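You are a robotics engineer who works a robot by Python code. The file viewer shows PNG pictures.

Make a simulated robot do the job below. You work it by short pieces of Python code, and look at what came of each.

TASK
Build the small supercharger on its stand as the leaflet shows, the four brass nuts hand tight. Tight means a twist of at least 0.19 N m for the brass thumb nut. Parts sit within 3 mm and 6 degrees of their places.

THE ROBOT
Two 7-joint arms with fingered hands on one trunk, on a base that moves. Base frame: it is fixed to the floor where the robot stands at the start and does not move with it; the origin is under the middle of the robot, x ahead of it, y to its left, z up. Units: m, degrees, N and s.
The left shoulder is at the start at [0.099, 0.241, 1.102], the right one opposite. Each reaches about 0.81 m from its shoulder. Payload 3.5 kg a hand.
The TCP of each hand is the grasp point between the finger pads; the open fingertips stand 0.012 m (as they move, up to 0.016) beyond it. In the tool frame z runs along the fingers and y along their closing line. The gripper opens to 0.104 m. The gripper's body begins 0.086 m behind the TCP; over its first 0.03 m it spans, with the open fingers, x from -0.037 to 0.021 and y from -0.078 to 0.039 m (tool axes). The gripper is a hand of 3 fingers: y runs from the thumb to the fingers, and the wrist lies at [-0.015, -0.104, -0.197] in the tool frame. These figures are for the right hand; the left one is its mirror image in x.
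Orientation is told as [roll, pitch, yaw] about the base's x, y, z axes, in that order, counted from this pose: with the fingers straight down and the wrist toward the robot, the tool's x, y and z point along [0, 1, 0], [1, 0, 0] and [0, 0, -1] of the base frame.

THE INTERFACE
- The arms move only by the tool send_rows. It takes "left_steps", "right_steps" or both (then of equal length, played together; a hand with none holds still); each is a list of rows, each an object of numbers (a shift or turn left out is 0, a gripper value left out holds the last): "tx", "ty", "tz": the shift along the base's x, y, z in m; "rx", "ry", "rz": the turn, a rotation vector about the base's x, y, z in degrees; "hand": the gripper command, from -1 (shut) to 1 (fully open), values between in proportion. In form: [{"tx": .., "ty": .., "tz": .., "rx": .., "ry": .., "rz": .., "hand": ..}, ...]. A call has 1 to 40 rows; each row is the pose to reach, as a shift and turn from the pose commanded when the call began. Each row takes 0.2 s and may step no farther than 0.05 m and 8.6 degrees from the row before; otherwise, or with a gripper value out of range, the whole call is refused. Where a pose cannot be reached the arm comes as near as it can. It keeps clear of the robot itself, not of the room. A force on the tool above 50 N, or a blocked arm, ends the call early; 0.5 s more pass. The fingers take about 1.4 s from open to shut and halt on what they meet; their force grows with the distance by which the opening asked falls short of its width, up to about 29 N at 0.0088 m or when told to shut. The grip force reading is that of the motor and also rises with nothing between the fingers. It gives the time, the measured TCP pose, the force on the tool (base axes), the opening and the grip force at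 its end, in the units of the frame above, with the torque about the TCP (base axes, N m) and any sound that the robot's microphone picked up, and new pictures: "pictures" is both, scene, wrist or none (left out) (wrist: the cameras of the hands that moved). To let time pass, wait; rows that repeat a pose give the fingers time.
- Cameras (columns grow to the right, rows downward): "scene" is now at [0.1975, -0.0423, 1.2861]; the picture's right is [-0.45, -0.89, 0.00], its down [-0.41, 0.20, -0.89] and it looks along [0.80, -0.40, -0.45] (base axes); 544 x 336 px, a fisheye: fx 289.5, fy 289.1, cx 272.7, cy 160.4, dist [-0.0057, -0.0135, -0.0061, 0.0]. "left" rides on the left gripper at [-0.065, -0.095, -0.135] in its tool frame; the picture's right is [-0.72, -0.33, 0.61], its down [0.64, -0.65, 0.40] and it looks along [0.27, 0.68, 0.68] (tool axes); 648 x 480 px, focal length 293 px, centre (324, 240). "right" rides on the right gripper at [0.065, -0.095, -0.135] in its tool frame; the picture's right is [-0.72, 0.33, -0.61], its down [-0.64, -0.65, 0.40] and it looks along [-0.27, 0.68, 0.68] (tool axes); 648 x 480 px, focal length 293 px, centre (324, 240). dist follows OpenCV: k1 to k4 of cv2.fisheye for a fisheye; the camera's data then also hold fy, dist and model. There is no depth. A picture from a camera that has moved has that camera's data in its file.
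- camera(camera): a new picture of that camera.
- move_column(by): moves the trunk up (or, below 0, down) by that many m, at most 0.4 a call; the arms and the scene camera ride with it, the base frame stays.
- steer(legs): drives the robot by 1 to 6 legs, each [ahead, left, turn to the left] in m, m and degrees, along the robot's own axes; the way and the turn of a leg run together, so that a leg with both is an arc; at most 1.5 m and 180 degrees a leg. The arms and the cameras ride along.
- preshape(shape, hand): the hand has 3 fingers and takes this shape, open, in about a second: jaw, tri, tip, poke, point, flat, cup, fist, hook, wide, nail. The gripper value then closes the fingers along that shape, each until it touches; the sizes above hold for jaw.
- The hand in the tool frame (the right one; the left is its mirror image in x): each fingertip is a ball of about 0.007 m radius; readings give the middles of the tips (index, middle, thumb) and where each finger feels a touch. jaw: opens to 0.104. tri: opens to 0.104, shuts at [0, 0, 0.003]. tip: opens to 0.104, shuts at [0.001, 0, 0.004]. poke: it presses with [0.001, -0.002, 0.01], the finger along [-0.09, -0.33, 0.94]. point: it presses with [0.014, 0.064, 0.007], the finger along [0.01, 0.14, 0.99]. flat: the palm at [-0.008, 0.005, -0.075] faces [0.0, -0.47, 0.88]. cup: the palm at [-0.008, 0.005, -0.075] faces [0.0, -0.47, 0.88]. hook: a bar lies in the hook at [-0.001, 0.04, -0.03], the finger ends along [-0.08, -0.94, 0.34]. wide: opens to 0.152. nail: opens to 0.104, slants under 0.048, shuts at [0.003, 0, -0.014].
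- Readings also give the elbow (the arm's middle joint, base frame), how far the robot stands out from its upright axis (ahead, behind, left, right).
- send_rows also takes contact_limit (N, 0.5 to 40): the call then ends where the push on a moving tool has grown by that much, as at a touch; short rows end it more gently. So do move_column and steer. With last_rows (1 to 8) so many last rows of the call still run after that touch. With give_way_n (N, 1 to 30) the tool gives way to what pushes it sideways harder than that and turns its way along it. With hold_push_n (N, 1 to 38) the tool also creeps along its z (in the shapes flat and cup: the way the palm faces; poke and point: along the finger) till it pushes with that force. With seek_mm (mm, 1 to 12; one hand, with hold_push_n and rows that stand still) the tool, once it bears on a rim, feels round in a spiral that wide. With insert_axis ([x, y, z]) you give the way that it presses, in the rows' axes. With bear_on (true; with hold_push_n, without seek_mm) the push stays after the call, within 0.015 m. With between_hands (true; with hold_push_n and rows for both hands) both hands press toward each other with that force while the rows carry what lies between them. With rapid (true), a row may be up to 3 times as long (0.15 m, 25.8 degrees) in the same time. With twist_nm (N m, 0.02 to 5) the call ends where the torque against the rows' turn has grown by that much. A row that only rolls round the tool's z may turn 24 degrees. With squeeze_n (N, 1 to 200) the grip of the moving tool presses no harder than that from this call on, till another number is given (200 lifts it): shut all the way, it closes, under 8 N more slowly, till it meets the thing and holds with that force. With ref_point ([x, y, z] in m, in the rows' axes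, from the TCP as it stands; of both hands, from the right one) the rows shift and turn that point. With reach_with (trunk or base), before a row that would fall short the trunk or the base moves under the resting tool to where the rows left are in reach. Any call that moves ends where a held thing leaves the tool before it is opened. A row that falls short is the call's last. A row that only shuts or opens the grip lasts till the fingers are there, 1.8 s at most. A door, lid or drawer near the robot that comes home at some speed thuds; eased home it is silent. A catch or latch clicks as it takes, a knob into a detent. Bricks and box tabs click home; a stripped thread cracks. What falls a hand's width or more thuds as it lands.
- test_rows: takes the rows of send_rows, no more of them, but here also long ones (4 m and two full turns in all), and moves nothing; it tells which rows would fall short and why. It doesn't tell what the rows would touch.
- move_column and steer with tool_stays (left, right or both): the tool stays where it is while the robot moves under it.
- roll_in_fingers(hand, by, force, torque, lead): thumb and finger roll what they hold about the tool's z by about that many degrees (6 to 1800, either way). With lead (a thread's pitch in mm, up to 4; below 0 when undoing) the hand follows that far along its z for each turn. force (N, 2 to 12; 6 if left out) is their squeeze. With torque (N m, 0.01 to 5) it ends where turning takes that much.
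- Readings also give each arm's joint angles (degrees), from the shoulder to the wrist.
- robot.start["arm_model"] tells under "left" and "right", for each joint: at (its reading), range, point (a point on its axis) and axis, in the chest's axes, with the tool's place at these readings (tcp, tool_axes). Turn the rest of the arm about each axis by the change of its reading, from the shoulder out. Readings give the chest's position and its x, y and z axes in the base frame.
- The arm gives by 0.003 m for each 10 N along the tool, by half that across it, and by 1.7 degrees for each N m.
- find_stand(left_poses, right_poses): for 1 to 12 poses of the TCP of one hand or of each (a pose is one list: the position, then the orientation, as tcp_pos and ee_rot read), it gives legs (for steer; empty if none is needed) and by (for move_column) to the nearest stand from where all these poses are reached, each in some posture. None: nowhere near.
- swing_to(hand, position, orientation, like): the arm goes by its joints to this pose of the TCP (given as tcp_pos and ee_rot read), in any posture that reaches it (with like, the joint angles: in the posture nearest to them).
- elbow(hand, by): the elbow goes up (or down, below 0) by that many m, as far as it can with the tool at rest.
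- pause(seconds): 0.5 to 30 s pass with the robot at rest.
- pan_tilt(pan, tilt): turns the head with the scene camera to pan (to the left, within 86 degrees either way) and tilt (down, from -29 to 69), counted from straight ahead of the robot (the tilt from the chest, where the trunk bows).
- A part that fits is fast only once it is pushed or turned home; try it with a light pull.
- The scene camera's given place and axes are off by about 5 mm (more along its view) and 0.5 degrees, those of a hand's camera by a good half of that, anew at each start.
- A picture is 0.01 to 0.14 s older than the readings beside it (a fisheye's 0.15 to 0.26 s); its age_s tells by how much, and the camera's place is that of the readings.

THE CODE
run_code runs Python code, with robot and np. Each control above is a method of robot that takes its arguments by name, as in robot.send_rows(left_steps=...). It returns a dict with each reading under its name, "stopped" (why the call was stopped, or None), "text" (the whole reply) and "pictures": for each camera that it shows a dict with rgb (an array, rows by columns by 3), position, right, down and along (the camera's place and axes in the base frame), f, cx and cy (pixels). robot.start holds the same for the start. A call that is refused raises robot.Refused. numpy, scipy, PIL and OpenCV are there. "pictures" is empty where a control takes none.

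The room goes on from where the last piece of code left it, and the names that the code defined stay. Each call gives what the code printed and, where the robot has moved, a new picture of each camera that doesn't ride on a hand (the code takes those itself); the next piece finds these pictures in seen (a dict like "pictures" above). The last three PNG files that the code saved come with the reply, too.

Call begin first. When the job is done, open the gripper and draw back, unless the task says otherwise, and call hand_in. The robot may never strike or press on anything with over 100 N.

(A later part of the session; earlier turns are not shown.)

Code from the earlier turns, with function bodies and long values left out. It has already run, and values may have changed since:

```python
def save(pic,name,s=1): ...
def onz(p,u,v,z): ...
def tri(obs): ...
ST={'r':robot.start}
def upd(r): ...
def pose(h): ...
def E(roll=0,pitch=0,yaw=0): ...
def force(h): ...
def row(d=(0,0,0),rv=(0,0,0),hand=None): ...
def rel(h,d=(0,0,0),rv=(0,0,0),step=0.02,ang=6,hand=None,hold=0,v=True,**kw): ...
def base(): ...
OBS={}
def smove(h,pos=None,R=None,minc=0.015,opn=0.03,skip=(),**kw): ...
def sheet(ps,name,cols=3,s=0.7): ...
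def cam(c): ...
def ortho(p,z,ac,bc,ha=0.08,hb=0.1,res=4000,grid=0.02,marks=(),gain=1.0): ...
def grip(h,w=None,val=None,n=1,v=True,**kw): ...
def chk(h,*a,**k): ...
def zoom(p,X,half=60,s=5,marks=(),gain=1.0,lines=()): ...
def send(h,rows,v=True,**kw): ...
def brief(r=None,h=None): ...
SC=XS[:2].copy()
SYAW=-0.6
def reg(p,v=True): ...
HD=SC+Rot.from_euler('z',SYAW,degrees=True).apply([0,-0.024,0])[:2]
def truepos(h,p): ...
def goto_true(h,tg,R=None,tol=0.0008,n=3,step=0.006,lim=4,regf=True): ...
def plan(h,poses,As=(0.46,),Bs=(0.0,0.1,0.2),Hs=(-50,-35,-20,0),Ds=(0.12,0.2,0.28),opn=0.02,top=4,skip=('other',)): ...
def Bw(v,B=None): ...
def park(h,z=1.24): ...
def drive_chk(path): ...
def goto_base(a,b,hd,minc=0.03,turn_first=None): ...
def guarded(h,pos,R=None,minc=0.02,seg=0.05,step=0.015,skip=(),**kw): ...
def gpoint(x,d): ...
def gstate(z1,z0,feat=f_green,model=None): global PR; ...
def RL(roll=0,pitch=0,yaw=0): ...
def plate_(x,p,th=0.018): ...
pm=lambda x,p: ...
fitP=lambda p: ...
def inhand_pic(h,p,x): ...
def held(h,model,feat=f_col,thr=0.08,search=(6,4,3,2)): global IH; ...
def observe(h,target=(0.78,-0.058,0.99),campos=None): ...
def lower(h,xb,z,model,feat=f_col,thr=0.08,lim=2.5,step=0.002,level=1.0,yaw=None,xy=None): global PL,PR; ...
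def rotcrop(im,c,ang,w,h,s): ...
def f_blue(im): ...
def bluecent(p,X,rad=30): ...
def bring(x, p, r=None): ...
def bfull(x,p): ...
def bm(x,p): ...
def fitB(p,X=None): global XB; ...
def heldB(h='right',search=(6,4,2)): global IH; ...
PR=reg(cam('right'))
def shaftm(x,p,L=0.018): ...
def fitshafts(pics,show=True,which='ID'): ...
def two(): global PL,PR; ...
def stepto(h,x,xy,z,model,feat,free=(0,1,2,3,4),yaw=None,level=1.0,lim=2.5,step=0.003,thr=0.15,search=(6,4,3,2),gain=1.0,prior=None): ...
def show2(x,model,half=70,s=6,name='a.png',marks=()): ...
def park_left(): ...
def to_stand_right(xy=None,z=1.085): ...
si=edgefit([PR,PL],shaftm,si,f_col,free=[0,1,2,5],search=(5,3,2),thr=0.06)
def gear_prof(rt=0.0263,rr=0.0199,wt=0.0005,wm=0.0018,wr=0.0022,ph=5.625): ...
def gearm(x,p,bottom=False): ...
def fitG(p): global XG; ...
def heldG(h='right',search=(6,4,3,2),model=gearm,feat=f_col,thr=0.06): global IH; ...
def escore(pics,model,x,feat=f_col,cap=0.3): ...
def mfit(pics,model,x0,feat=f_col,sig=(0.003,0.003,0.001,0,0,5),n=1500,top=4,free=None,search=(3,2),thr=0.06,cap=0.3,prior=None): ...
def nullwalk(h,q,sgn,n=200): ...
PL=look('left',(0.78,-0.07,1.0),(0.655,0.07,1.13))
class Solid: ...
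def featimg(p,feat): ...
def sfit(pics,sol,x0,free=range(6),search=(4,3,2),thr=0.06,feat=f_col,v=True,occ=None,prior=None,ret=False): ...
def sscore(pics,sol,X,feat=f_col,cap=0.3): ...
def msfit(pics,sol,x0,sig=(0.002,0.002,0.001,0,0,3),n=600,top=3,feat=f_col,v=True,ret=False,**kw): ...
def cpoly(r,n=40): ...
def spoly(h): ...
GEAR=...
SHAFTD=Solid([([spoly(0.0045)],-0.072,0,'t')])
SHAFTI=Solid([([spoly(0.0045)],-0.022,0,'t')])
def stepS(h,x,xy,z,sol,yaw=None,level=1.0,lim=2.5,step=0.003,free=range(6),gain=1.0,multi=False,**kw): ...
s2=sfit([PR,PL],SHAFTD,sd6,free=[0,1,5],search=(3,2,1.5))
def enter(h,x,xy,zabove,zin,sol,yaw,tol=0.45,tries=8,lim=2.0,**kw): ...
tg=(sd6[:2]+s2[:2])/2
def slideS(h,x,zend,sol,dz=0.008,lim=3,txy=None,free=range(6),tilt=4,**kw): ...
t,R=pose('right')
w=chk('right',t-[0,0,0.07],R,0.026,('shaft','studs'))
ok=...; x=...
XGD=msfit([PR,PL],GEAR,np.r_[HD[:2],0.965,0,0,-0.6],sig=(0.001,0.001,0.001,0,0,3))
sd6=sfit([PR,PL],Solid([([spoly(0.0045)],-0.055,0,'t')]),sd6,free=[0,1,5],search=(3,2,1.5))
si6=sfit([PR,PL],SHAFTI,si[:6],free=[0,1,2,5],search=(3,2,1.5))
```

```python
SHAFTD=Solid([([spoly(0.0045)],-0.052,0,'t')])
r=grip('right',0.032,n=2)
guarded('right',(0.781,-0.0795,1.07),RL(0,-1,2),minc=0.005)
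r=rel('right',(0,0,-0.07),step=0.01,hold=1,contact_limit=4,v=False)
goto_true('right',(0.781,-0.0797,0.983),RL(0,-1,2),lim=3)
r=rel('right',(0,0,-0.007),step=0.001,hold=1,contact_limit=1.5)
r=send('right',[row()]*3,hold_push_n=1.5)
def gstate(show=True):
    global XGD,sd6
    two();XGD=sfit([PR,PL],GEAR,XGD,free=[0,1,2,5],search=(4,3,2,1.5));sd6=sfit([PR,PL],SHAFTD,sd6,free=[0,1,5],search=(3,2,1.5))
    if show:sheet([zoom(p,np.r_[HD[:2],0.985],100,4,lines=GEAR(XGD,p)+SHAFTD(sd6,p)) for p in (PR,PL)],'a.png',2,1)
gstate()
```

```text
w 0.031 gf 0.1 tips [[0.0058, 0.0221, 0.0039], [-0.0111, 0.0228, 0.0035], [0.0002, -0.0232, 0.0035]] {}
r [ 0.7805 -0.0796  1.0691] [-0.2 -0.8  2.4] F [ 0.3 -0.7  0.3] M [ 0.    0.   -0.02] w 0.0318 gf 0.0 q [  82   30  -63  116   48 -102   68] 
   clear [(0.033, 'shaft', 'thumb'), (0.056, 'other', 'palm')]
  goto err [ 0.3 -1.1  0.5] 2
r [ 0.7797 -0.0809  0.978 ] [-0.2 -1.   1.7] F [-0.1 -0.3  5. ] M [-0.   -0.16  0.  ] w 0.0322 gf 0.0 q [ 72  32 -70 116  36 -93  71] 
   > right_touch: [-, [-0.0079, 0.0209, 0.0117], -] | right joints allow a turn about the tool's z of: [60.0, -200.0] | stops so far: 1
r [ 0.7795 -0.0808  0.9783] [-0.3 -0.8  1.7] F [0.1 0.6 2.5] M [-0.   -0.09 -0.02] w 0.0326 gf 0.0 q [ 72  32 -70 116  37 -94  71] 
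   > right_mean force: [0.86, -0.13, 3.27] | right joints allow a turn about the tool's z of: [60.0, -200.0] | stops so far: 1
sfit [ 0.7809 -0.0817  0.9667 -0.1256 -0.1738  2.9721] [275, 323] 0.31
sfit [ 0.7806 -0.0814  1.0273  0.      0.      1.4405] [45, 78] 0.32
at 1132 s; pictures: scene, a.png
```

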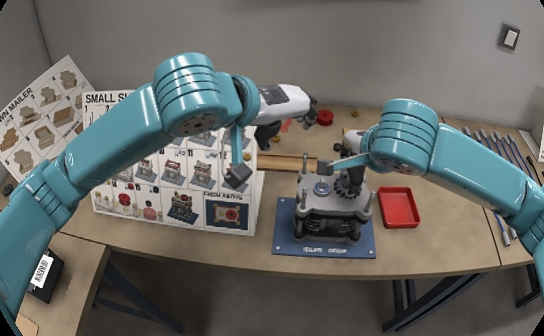

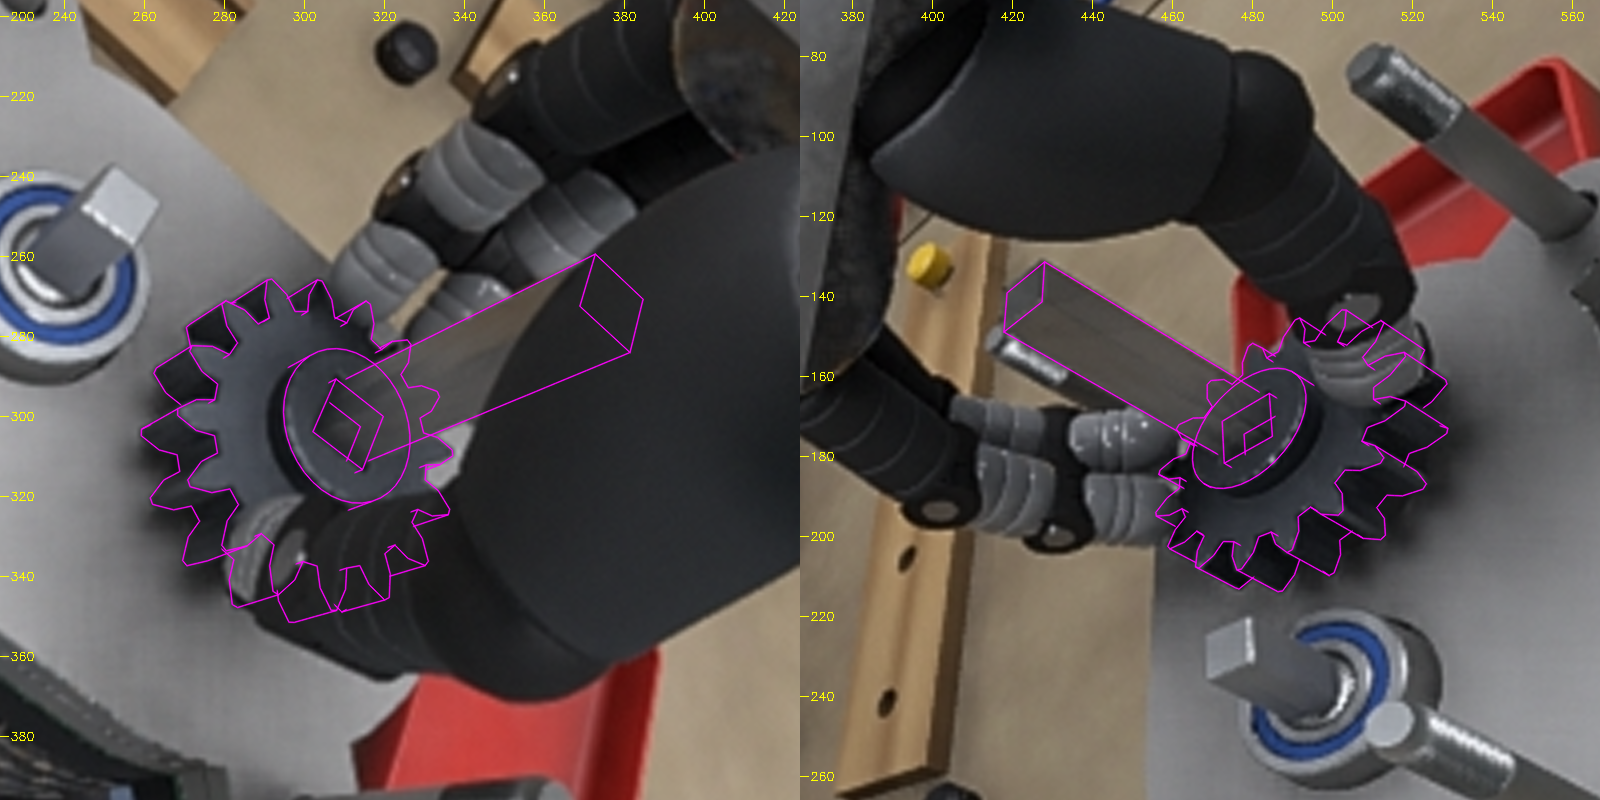

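```python
t,R=pose('right');rp=np.r_[XGD[:2]-t[:2],0]
r=rel('right',(0,0,0),(0,0,-4),ang=1,hold=2,ref_point=rp)
gstate(False)
r=rel('right',(0,0,0.006),step=0.002,hold=1,v=False)
r=rel('right',(0,0,0.085),step=0.01,hold=1,contact_limit=5,v=False)
guarded('right',(0.80,-0.12,1.075),RL(0,0,0))
gstate()
```

```text
r [ 0.7797 -0.0809  0.9783] [ 0. -1. -2.] F [-0.3  0.   1.1] M [ 0.02  0.01 -0.02] w 0.0325 gf 0.1 q [ 72  31 -70 116  35 -96  74] 
   > right_mean force: [0.51, -0.19, 1.5] | right joints allow a turn about the tool's z of: [60.0, -210.0] | stops so far: 1
sfit [ 0.7806 -0.0815  0.967  -0.1256 -0.1738  3.1168] [253, 317] 0.32
sfit [ 0.7807 -0.0815  1.0273  0.      0.      1.0289] [45, 78] 0.3
r [ 0.8008 -0.121   1.0732] [-0.  -0.1 -0.1] F [1.1 0.  0.5] M [0.01 0.01 0.01] w 0.0325 gf 0.0 q [ 81  35 -61 113  50 -99  64] 
   clear [(0.046, 'shaft', 'thumb'), (0.055, 'studs', 'fing')]
sfit [ 0.7811 -0.082   0.9665 -0.1256 -0.1738  3.4815] [360, 338] 0.27
sfit [ 0.781  -0.0818  1.0273  0.      0.      2.9717] [73, 78] 0.29
at 1144 s; pictures: scene, a.png
```

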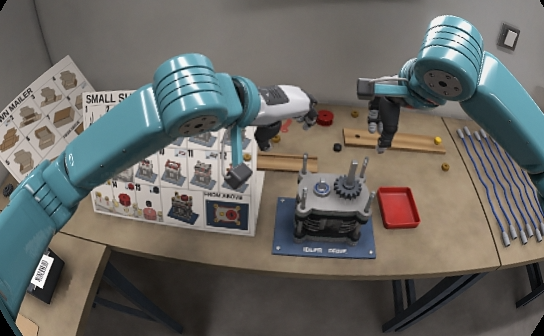

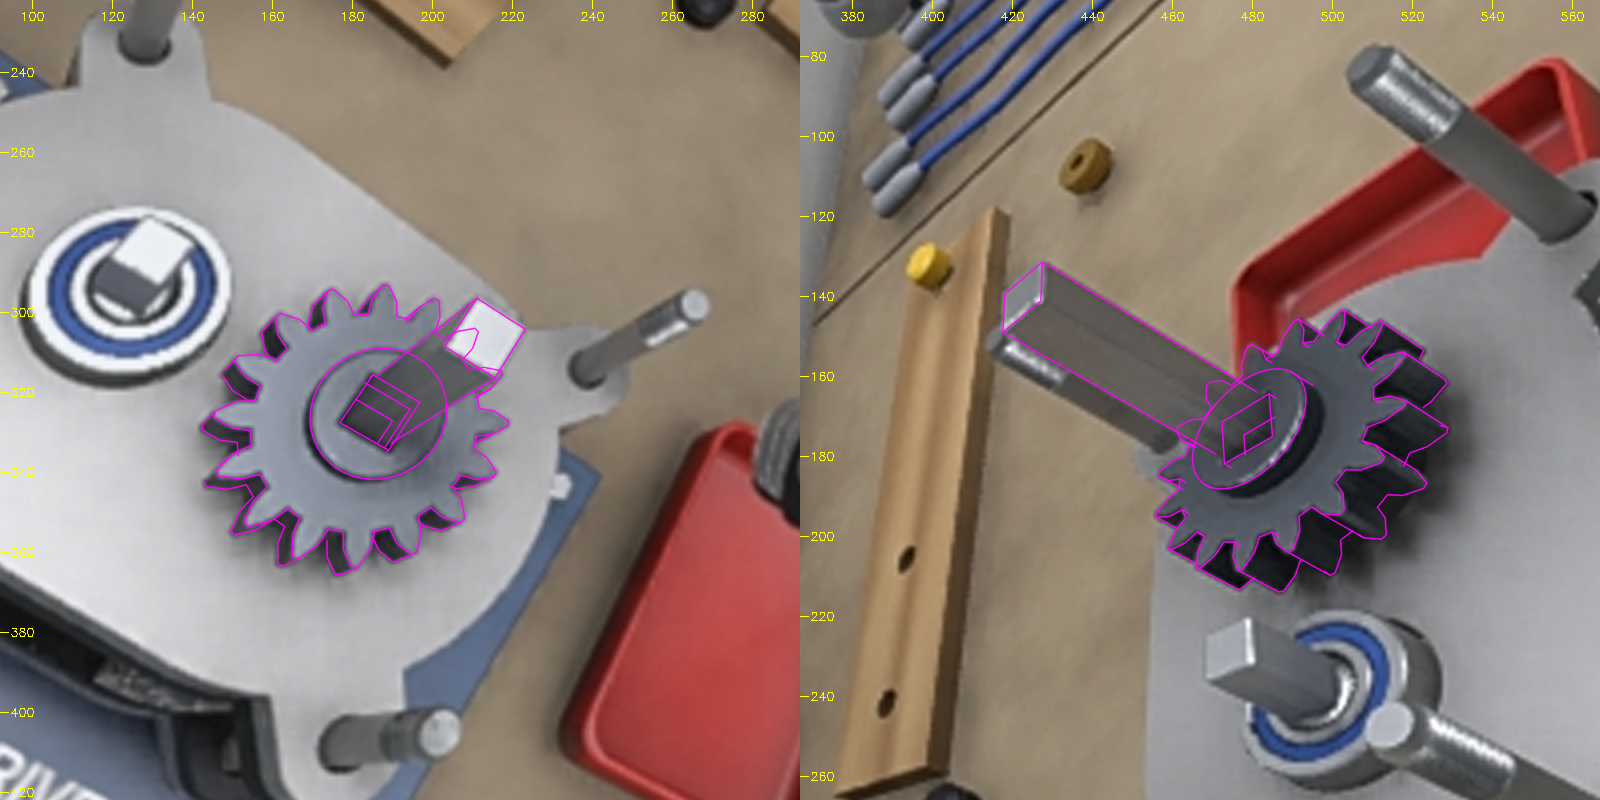

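```python
r=grip('right',0.060,n=2)
Rr=RL(0,-1,2.3)
guarded('right',(0.783,-0.0798,1.07),Rr,minc=0.005)
r=rel('right',(0,0,-0.08),step=0.01,hold=1,contact_limit=4,v=False)
goto_true('right',(0.7825,-0.0800,0.9645),Rr,lim=3)
r=grip('right',val=-1,n=3,squeeze_n=6);brief(r,'right')
gstate(False)
for i in range(4):
    e=SYAW-XGD[5]
    if abs(e)<0.7:break
    t,R=pose('right');r=rel('right',(0,0,0),(0,0,np.clip(e,-4,4)),ang=1,hold=2,ref_point=np.r_[XGD[:2]-t[:2],0]);XGD[5]+=e*0.4;gstate(False)
gstate()
```

```text
w 0.0591 gf 0.1 tips [[0.0056, 0.037, 0.003], [-0.0115, 0.037, 0.0044], [0.0002, -0.0386, 0.0028]] {}
r [ 0.7822 -0.0785  1.0706] [ 0.  -1.2  2.5] F [-0.4  0.2  0.2] M [-0.01 -0.    0.  ] w 0.0591 gf 0.1 q [  81   30  -63  116   48 -102   68] 
   clear [(0.04, 'shaft', 'thumb'), (0.055, 'other', 'palm')]
  goto err [-0.  -0.8  0.8] 2
w 0.0363 gf 4.3 tips [[0.0061, 0.0242, 0.004], [-0.0116, 0.0258, 0.0041], [0.0012, -0.025, 0.0033]] {'right_touch': [[0.0041, 0.0248, 0.0049], [-0.0086, 0.0265, 0.0053], [0.0011, -0.0231, 0.0033]]}
r [ 0.7806 -0.0813  0.9644] [ 0.1 -0.7  2.5] F [-0.1 -0.   0.4] M [ 0.05  0.07 -0.01] w 0.0363 gf 4.3 q [ 70  33 -71 116  36 -91  70] 
sfit [ 0.7806 -0.0816  0.9668 -0.1256 -0.1738  3.241 ] [245, 321] 0.34
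sfit [ 0.7806 -0.0812  1.0273  0.      0.      0.0057] [36, 78] 0.34
r [ 0.7793 -0.0802  0.9654] [-0.1 -0.5 -1.2] F [ 0.  -1.5 -0.3] M [0.05 0.01 0.02] w 0.0333 gf 5.8 q [ 71  31 -72 115  35 -94  74] 
   > right_mean force: [-0.98, -2.68, 0.95] | right_touch: [[0.0067, 0.0211, 0.0026], [-0.0092, 0.0226, 0.0067], [0.0002, -0.0218, 0.0028]] | right joints allow a turn about the tool's z of: [60.0, -200.0] | stops so far: 1
sfit [ 0.7809 -0.0807  0.9669 -0.1256 -0.1738  0.0115] [249, 326] 0.37
sfit [ 0.7803 -0.0802  1.0273  0.      0.      1.704 ] [39, 74] 0.31
sfit [ 0.7808 -0.0807  0.9669 -0.1256 -0.1738 -0.0946] [245, 329] 0.37
sfit [ 0.7804 -0.0802  1.0273  0.      0.      2.0075] [39, 75] 0.33
at 1155 s; pictures: scene, a.png
```

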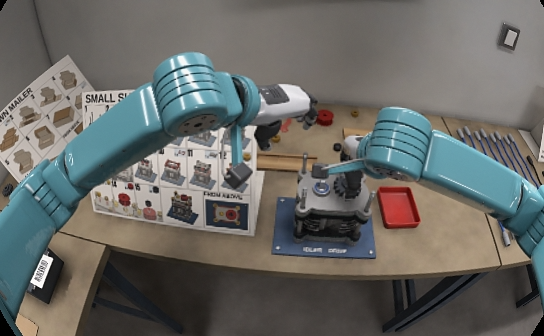

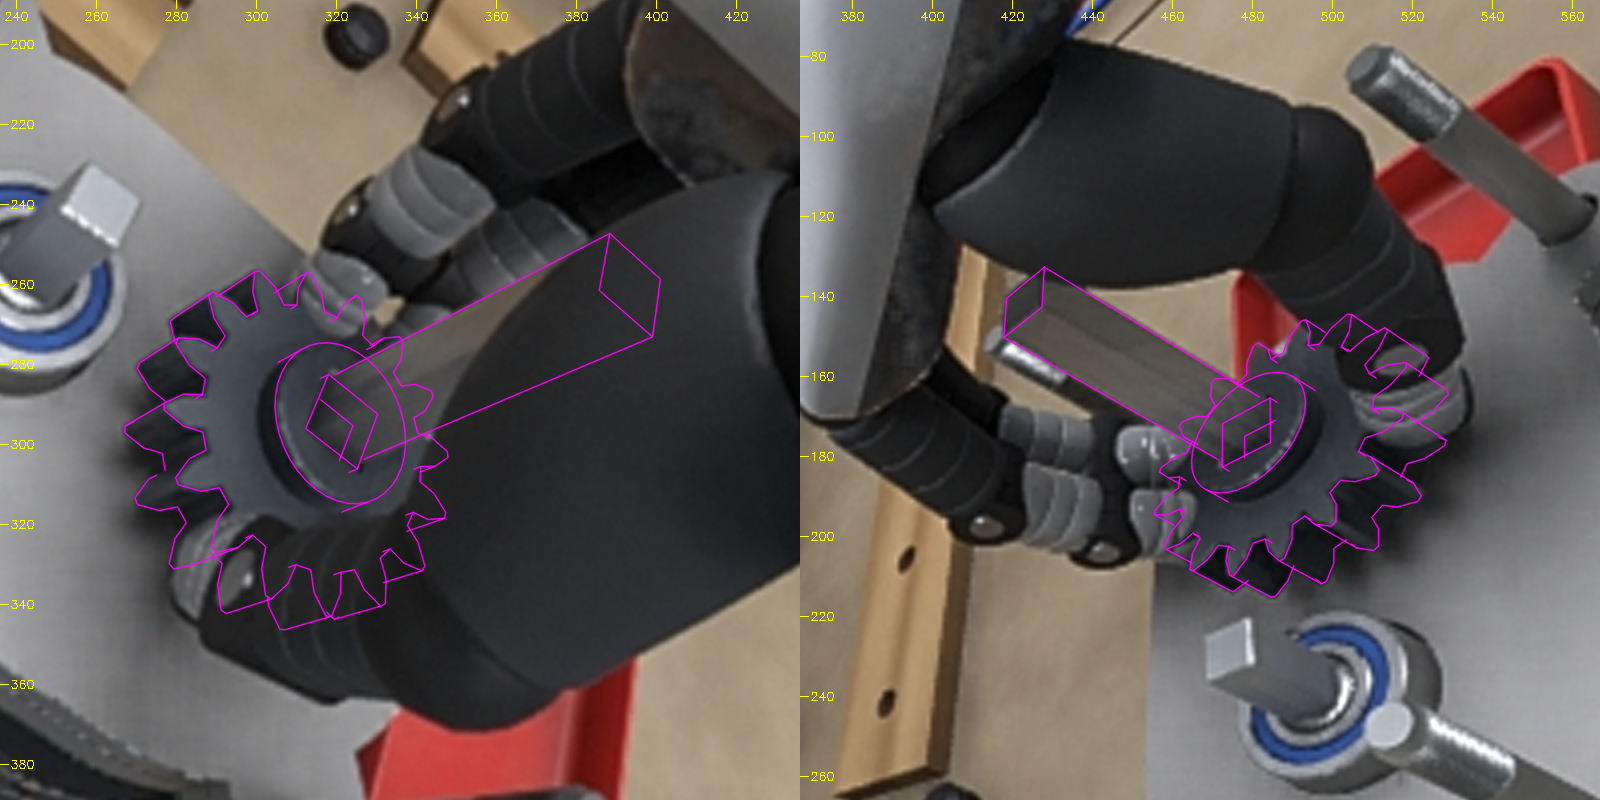

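```python
r=grip('right',0.060,n=2)
r=rel('right',(0,0,0.10),step=0.01,hold=1,contact_limit=5,v=False)
guarded('right',(0.80,-0.12,1.075),RL(0,0,0))
gstate()
si6=sfit([PR,PL],SHAFTI,si6,free=[0,1,5],search=(3,2,1.5))
TOP=Solid([([spoly(0.0045)],-0.001,0,'t')],ds=0.001)
for s_ in (sd6,si6): sfit([PR],TOP,s_,free=[0,1,5],search=(2,1.5));sfit([PL],TOP,s_,free=[0,1,5],search=(2,1.5))
```

```text
w 0.0582 gf 0.1 tips [[0.0058, 0.0366, 0.0044], [-0.0109, 0.0365, 0.0038], [0.0001, -0.0382, 0.0035]] {}
r [ 0.7998 -0.1208  1.0747] [-0.4  0.  -0.2] F [ 0.3 -0.1  0.9] M [-0.02  0.03  0.06] w 0.0582 gf 0.0 q [  82   35  -61  113   50 -100   64] 
   clear [(0.051, 'shaft', 'thumb'), (0.059, 'studs', 'fing')]
sfit [ 0.7806 -0.0817  0.9667 -0.1256 -0.1738 -0.0572] [342, 340] 0.26
sfit [ 0.7805 -0.0816  1.0273  0.      0.      1.815 ] [77, 78] 0.22
sfit [ 0.7809 -0.0335  0.9768  0.      0.      4.1544] [44, 43] 0.26
sfit [ 0.7805 -0.0817  1.0273  0.      0.      4.7431] [35] 0.23
sfit [ 0.7799 -0.0818  1.0273  0.      0.      2.5183] [36] 0.3
sfit [ 0.781  -0.0337  0.9768  0.      0.      4.4125] [36] 0.18
sfit [ 0.7808 -0.0336  0.9768  0.      0.      3.8379] [36] 0.07
at 1162 s; pictures: scene, a.png
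```

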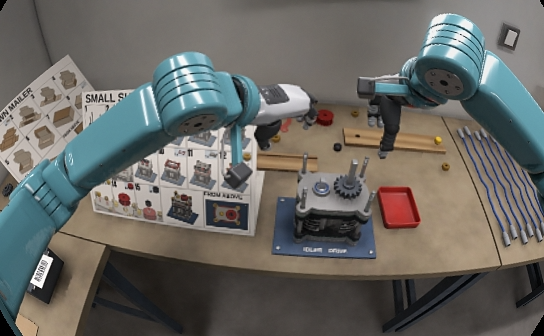

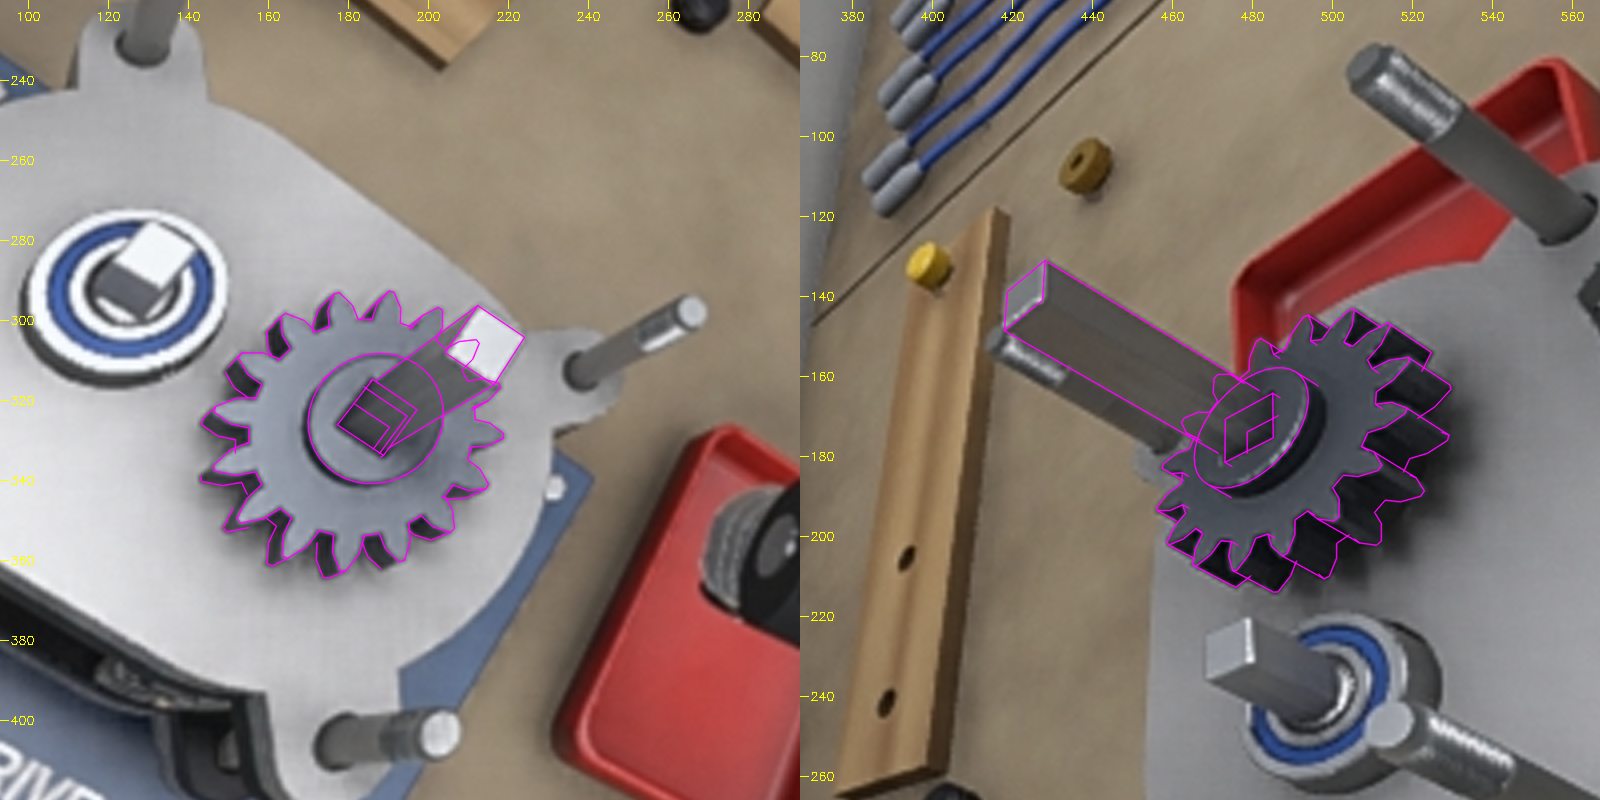

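```python
def shaftyaw(p,s_):
    return np.mean([sfit([p],TOP,np.r_[s_[:5],s_[5]+d],free=[0,1,5],search=(2,1.5,1),v=False)[5] for d in(-2,0,2)])
Rr=RL(0,-1,-1.0)
guarded('right',(0.783,-0.0798,1.07),Rr,minc=0.005)
r=rel('right',(0,0,-0.08),step=0.01,hold=1,contact_limit=4,v=False)
goto_true('right',(0.7825,-0.0800,0.9645),Rr,lim=3)
r=grip('right',val=-1,n=3,squeeze_n=6)
sd6[5]=3.5
def gs():
    global XGD
    two();XGD=sfit([PR,PL],GEAR,XGD,free=[0,1,2,5],search=(3,2,1.5),v=False)
    print('gear',XGD[[0,1,2,5]],'shaft',np.round([shaftyaw(q,sd6) for q in (PL,reg(cam('left'),v=False))],1),force('right').round(1),ST['r']['right_width'])
def turn(h,c,ang):
    t,R=pose(h);return rel(h,(0,0,0),(0,0,ang),ang=1,hold=2,ref_point=np.r_[np.array(c[:2])-t[:2],0],v=False)
gs()
for i in range(3):
    turn('right',XGD,-2.5);XGD[5]-=2.3;gs()
```

```text
r [ 0.7823 -0.0805  1.0701] [-0.1 -1.2 -1. ] F [-0.   0.4  0.2] M [-0.05 -0.01  0.04] w 0.0582 gf 0.1 q [  82   29  -63  116   47 -104   71] 
   clear [(0.041, 'shaft', 'thumb'), (0.054, 'other', 'cam')]
  goto err [ 0.4 -0.5  0.6] 2
w 0.0393 gf 4.8 tips [[0.0056, 0.0243, 0.0043], [-0.0118, 0.0274, 0.0039], [-0.0006, -0.0251, 0.0024]] {}
gear [ 0.7803 -0.081   0.9669 -0.251 ] shaft [-0.4 -1. ] [ 0.4 -2.3  1.8] 0.0393
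gear [ 0.7799 -0.0806  0.9668  0.2877] shaft [0.5 0.8] [ 0.2  0.2 -0.3] 0.0332
gear [ 0.78   -0.0804  0.9668 -2.4476] shaft [2.6 2.9] [ 0.3 -0.3  0.6] 0.0317
gear [ 0.7797 -0.0809  0.967  -4.3047] shaft [-3.1 -2.3] [ 0.6 -0.5 -0.3] 0.0319
at 1175 s; pictures: scene
```

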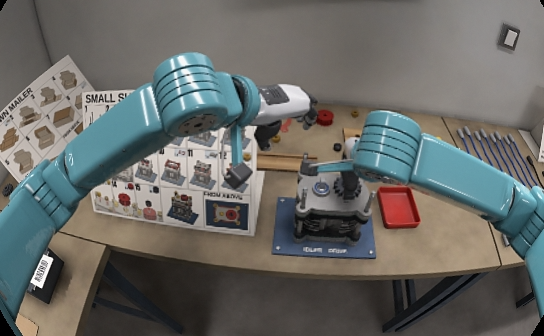

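```python
def clearview(show=True):
    global XGD
    out=[]
    for pos in ((0.80,-0.12,1.075),(0.85,-0.125,1.05)):
        guarded('right',pos,RL(0,0,0));two()
        out.append([shaftyaw(PR,sd6),shaftyaw(PR,si6)])
        XGD=sfit([PR,PL],GEAR,XGD,free=[0,1,2,5],search=(4,3,2,1.5))
    print('drive, idler yaw',np.round(out,1));o=np.mean(out,0);sd6[5],si6[5]=o
    if show:sheet([zoom(PR,s_[:3],25,12,lines=TOP(s_,PR)) for s_ in (sd6,si6)],'a.png',2,1)
r=grip('right',0.060,n=2)
r=rel('right',(0,0,0.10),step=0.01,hold=1,contact_limit=5,v=False)
clearview()
```

```text
w 0.0594 gf 0.0 tips [[0.0061, 0.037, 0.0031], [-0.0107, 0.0376, 0.0044], [-0.0001, -0.0376, 0.0029]] {}
r [ 0.8015 -0.1209  1.0735] [-0.1 -0.3 -0. ] F [-0.  -0.2  1. ] M [ 0.02 -0.03  0.01] w 0.0594 gf 0.0 q [ 86  37 -67 113  53 -96  67] 
   clear [(0.047, 'shaft', 'thumb'), (0.057, 'studs', 'fing')]
sfit [ 0.7803 -0.0815  0.9668 -0.1256 -0.1738 -5.9332] [338, 322] 0.27
r [ 0.8493 -0.1247  1.0533] [-0.1  0.4 -0.1] F [-0.5 -0.1  0.3] M [-0.04 -0.01  0.  ] w 0.0594 gf 0.0 q [ 85  34 -68 101  50 -89  60] 
   clear [(0.036, 'studs', 'thumb'), (0.045, 'shaft', 'thumb')]
sfit [ 0.7807 -0.0818  0.9666 -0.1256 -0.1738 -5.8894] [321, 326] 0.31
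drive, idler yaw [[ 0.2  4.6]
 [-0.8  5.3]]
at 1183 s; pictures: scene, a.png
```

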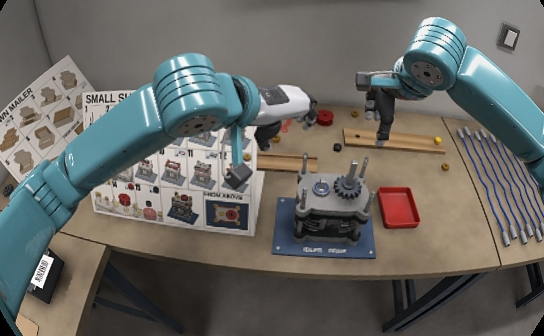

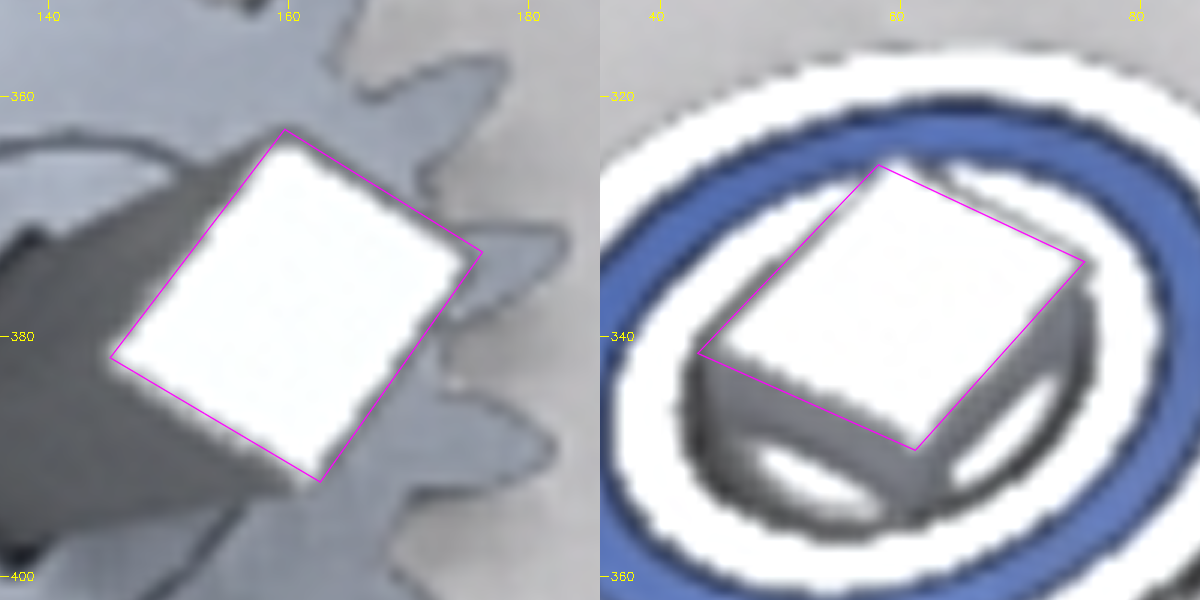

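```python
guarded('right',(0.80,-0.25,1.11),RL(0,0,0))
t,R=pose('left');smove('left',t+[-0.05,0.03,0.09],R,minc=0.01,v=False,opn=0.03);park('left');park('right')
M=OBS['mailer'].data;print(M.min(0),M.max(0));Bx=OBS['box'].data;print(Bx.min(0),Bx.max(0))
print(M[M[:,2]>M[:,2].max()-0.005][[0,-1]],M[M[:,2]<M[:,2].min()+0.005][::6])
for yaw in (0,30,60,90,120):
    print(yaw);o=plan('left',[((0.76,0.965,0.833),RL(0,0,yaw)),((0.75,0.965,0.92),RL(0,0,yaw))],As=(0.44,),Bs=(0.2,),Hs=(0,20,40),Ds=(0.08,0.16),opn=0.035,top=2)
```

```text
r [ 0.7976 -0.2491  1.1099] [ 0.2 -0.4  0.1] F [ 0.2 -0.4  0.6] M [-0.02 -0.01  0.04] w 0.0594 gf 0.0 q [ 86  58 -59 114  64 -90  50] 
   clear [(0.158, 'studs', 'fing'), (0.175, 'shaft', 'thumb')]
[0.722 0.638 0.82 ] [1.175 0.91  1.092]
[0.48 0.52 0.91] [0.64 0.7  0.91]
[[0.75  0.866 1.092]
 [1.168 0.791 1.092]] [[0.722  0.713  0.82  ]
 [0.7958 0.6998 0.82  ]
 [0.8695 0.6865 0.82  ]
 [0.9433 0.6733 0.82  ]
 [1.0171 0.6601 0.82  ]
 [1.0908 0.6468 0.82  ]
 [0.7693 0.9078 0.82  ]
 [0.8431 0.8946 0.82  ]
 [0.9168 0.8813 0.82  ]
 [0.9906 0.8681 0.82  ]
 [1.0644 0.8549 0.82  ]
 [1.1381 0.8416 0.82  ]]
0
(np.float64(-5.5), (0.44, 0.2, 0, 0.08), (-0.007, 'lwall', 'fore'), 3) [[39, 81, -67, 26, 161, -56, -83], [39, 97, -66, 44, 159, -55, -75]]
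30
(25.0, (0.44, 0.2, 0, 0.08), (0.015, 'lwall', 'palm'), 23) [[65, 96, -99, 61, 141, -21, -34], [62, 106, -84, 70, 122, -31, -18]]
(25.0, (0.44, 0.2, 20, 0.08), (0.015, 'lwall', 'palm'), 47) [[63, 64, -63, 49, 89, -40, -11], [71, 72, -63, 61, 85, -50, -4]]
60
(-9.0, (0.44, 0.2, 0, 0.08), (-0.019, 'mailer', 'cam'), 40) [[47, 97, -80, 73, 68, -26, 64], [51, 107, -73, 81, 76, -35, 54]]
(-9.0, (0.44, 0.2, 0, 0.16), (-0.019, 'mailer', 'cam'), 51) [[41, 82, -83, 56, 67, -20, 65], [46, 96, -79, 72, 69, -29, 62]]
90
(-25.0, (0.44, 0.2, 0, 0.08), (-0.035, 'mailer', 'wrist'), 46) [[51, 91, -75, 72, 58, -52, 94], [56, 101, -69, 81, 61, -62, 86]]
(-25.0, (0.44, 0.2, 0, 0.16), (-0.035, 'mailer', 'wrist'), 52) [[44, 76, -77, 54, 56, -45, 94], [48, 90, -74, 70, 58, -54, 92]]
120
(-33.0, (0.44, 0.2, 0, 0.08), (-0.043, 'mailer', 'fore'), 29) [[54, 80, -68, 58, 58, -75, 108], [61, 89, -64, 68, 57, -86, 104]]
(-33.0, (0.44, 0.2, 0, 0.16), (-0.043, 'mailer', 'fore'), 28) [[50, 62, -68, 30, 55, -65, 102], [53, 78, -67, 55, 56, -77, 106]]
at 1194 s; pictures: scene
```

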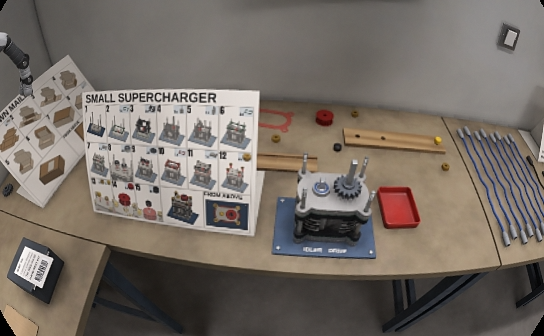

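```python
guarded('right',Bw((0.27,-0.42,1.18)),E(0,0,base()[2]+10))
print(drive_chk([(0.42,0.2,0),(0.42,0.2,20)]))
```

```text
r [ 0.5488 -0.4022  1.1783] [-0.5  0.1  9.9] F [-0.3  1.4  0.3] M [ 0.02  0.04 -0.01] w 0.0594 gf 0.1 q [101 118 -54 133 111 -84  11] 
   clear [(0.231, 'chest', 'cam'), (0.352, 'studs', 'fing')]
(0.142, 'shaft', 'thumb', 'right')
at 1197 s; pictures: scene
```

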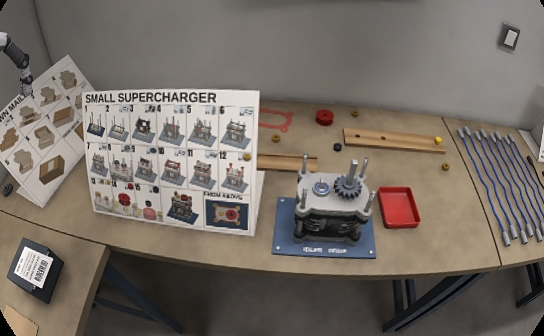

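```python
goto_base(0.42,0.2,20,turn_first=False)
r=upd(robot.pan_tilt(pan=45,tilt=40));S=cam('scene')
guarded('left',(0.60,0.82,1.10),RL(0,0,30))
C1=cam('left')
sheet([S,C1],'a.png',2,1.5)
```

```text
base [ 0.419   0.2048 20.1   ] (0.142, 'shaft', 'thumb', 'right')
l [0.6012 0.8182 1.1001] [ 0.  -0.2 30. ] F [ 0.1  0.3 -0.4] M [0.01 0.   0.04] w 0.0585 gf 0.0 q [ 65 111 -52 116  90 -58  23] 
   clear [(0.109, 'mailer', 'fing'), (0.162, 'lwall', 'palm')]
at 1208 s; pictures: scene, a.png
```

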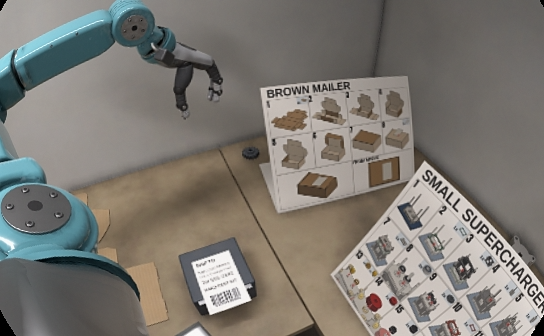

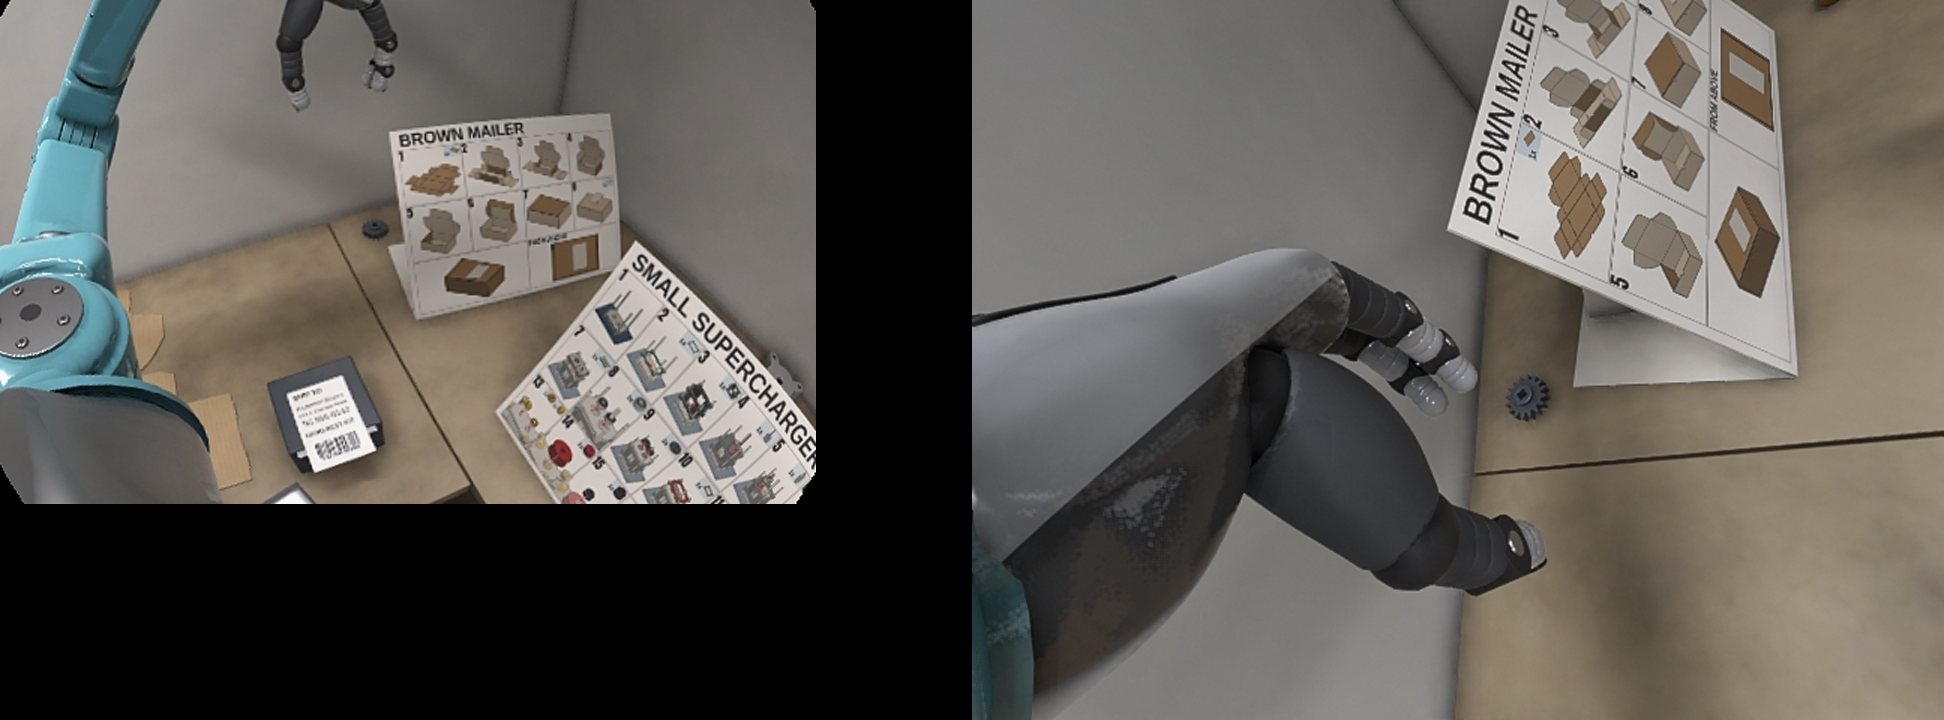

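```python
f=lambda u,v:((u-972)/1.5,v/1.5)
print('wall',[onz(C1,*f(u,v),0.82) for u,v in((1487,270),(1475,472),(1458,700))])
print('mailer foot',onz(C1,*f(1797,376),0.82),onz(C1,*f(1574,386),0.82))
print('top',tri([(C1,*f(1448,230)),(S,389/1.5,131/1.5)]))
print('gear',onz(C1,*f(1526,398),0.8325))
guarded('left',(0.66,0.88,0.96),RL(0,0,30))
C2=cam('left')
XG=np.r_[onz(C1,*f(1526,398),0.8325),0,0,0]
sheet([C2,ortho(C2,0.8385,XG[0],XG[1],0.06,0.06,res=6000,grid=0.02,gain=1.5)],'a.png',2,1.3)
```

```text
wall [array([0.9718, 1.0293, 0.82  ]), array([0.675 , 1.0295, 0.82  ]), array([0.4601, 1.0338, 0.82  ])]
mailer foot [0.7247 0.713  0.82  ] [0.757  0.9022 0.82  ]
top (array([0.7456, 0.8586, 1.0865]), [0.7, 0.7])
gear [0.7486 0.9544 0.8325]
l [0.6571 0.8797 0.9603] [-0.2 -0.2 29.7] F [ 0.3 -0.7 -0.1] M [-0.02  0.    0.  ] w 0.0585 gf 0.2 q [ 56  93 -62  97  78 -41  21] 
   clear [(0.052, 'mailer', 'fing'), (0.1, 'lwall', 'palm')]
at 1212 s; pictures: scene, a.png
```

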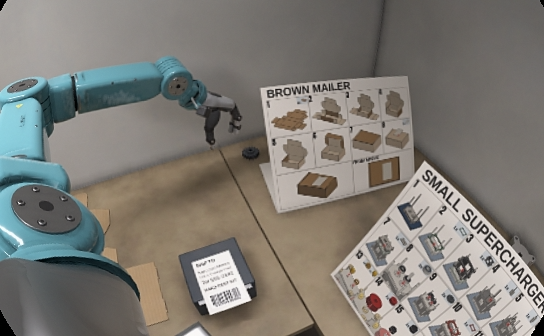

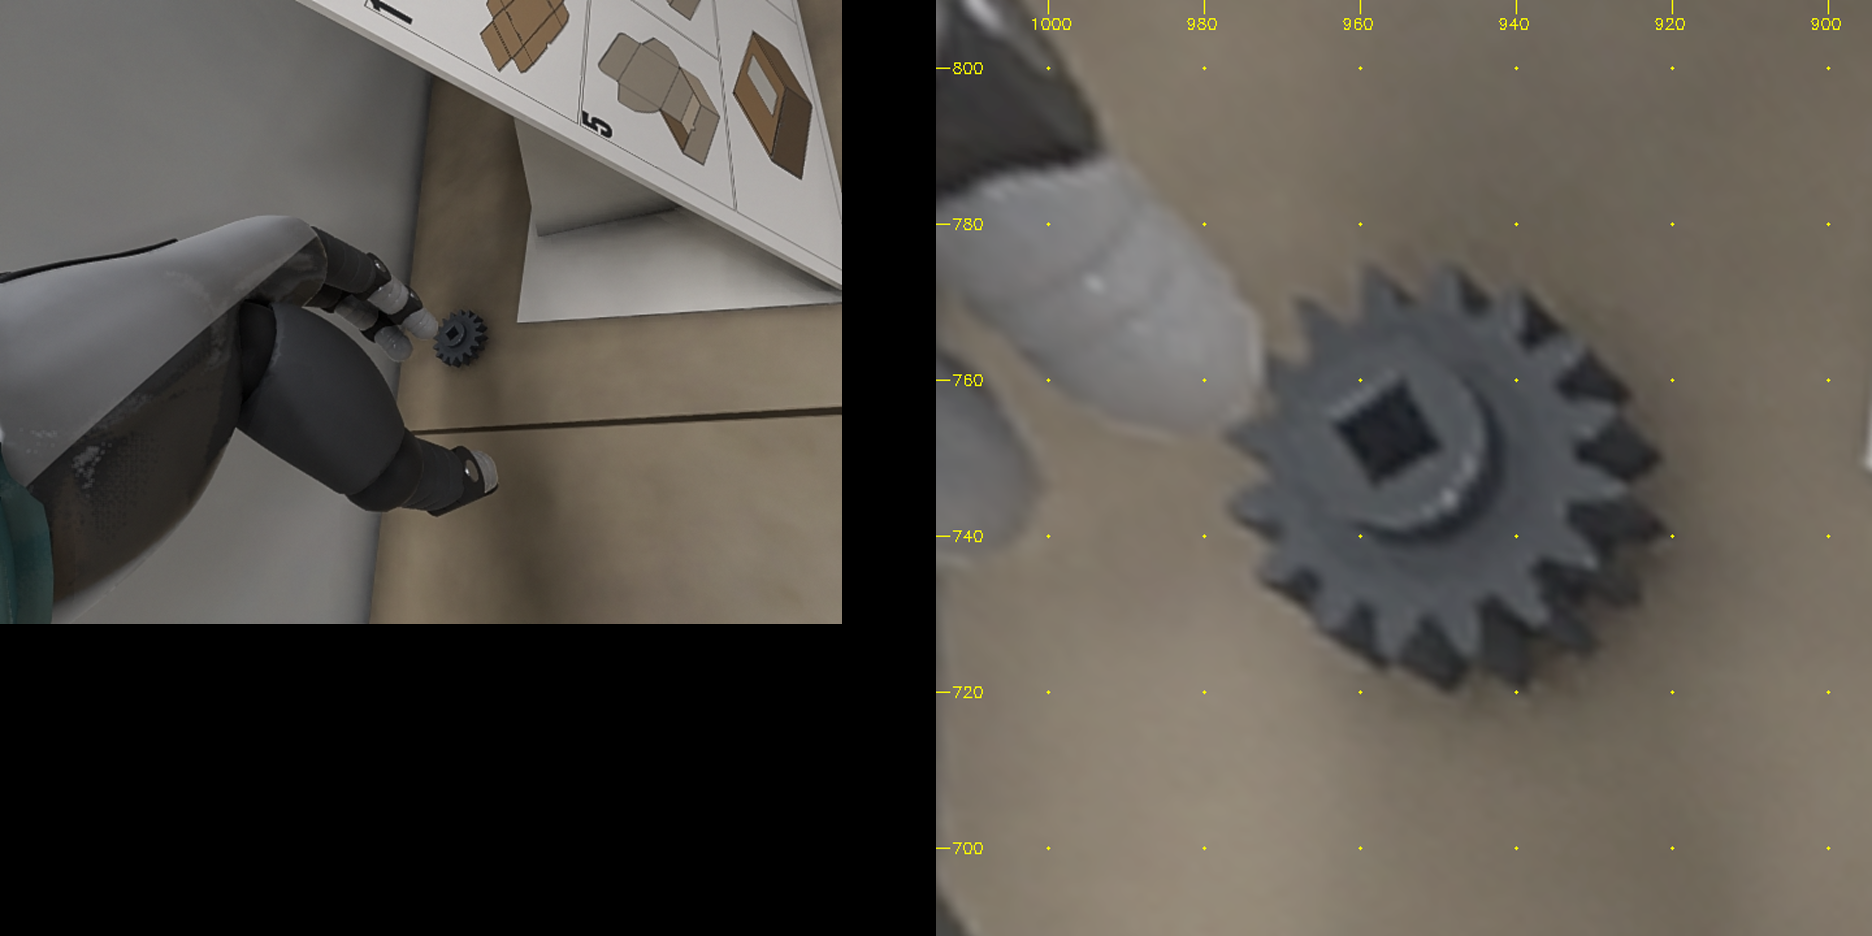

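```python
from scipy.spatial import cKDTree
M=OBS['mailer'].data;OBS['mailer']=cKDTree(np.r_[M,M+[-0.008,-0.006,0]])
XG=msfit([C2],GEAR,np.r_[0.7485,0.952,0.8325,0,0,33.5],sig=(0.002,0.002,0,0,0,3),free=[0,1,5])
Rg=RL(0,-1,XG[5]-7.9)
r=grip('left',0.066,n=2)
print(chk('left',(XG[0],XG[1],0.833),Rg,0.033),chk('left',(XG[0]-0.03,XG[1]-0.01,0.89),Rg,0.033))
guarded('left',(XG[0]-0.04,XG[1]-0.015,0.90),Rg)
guarded('left',(XG[0],XG[1],0.875),Rg,minc=0.015)
def fitG(p):
    global XG
    XG=sfit([p],GEAR,XG,free=[0,1,5],search=(4,3,2,1.5));return XG
p=cam('left');XG=msfit([p],GEAR,XG,sig=(0.002,0.002,0,0,0,2),free=[0,1,5])
save(zoom(p,XG[:3],100,4,lines=GEAR(XG,p)),'b.png')
```

```text
msfit [ 0.7529  0.9564  0.8325  0.      0.     31.461 ] score 0.251 0.14 [364]
w 0.0658 gf 0.1 tips [[-0.0059, 0.0398, 0.0037], [0.0109, 0.0413, 0.0037], [0.0, -0.0398, 0.0023]] {}
((0.026, 'lwall', 'palm'), 0.0002, array([ 60.,  53., -57.,  33.,  96., -39., -32.])) ((0.034, 'mailer', 'fing'), 0.0002, array([ 58.,  69., -60.,  59.,  91., -41., -14.]))
l [0.715  0.9423 0.8973] [-0.1 -1.2 23.2] F [0.5 0.8 0.2] M [ 0.02 -0.    0.  ] w 0.0658 gf 0.1 q [ 57  72 -59  62  91 -41 -13] 
   clear [(0.04, 'lwall', 'palm'), (0.046, 'mailer', 'fing')]
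l [0.7531 0.9573 0.8765] [-0.2 -1.  23.8] F [0.4 0.4 0.3] M [ 0.02 -0.03 -0.01] w 0.0658 gf 0.1 q [ 63  60 -61  44  94 -42 -23] 
   clear [(0.025, 'lwall', 'palm'), (0.033, 'mailer', 'cam')]
msfit [ 0.7519  0.957   0.8325  0.      0.     31.4204] score 0.228 0.27 [353]
at 1217 s; pictures: scene, b.png
```

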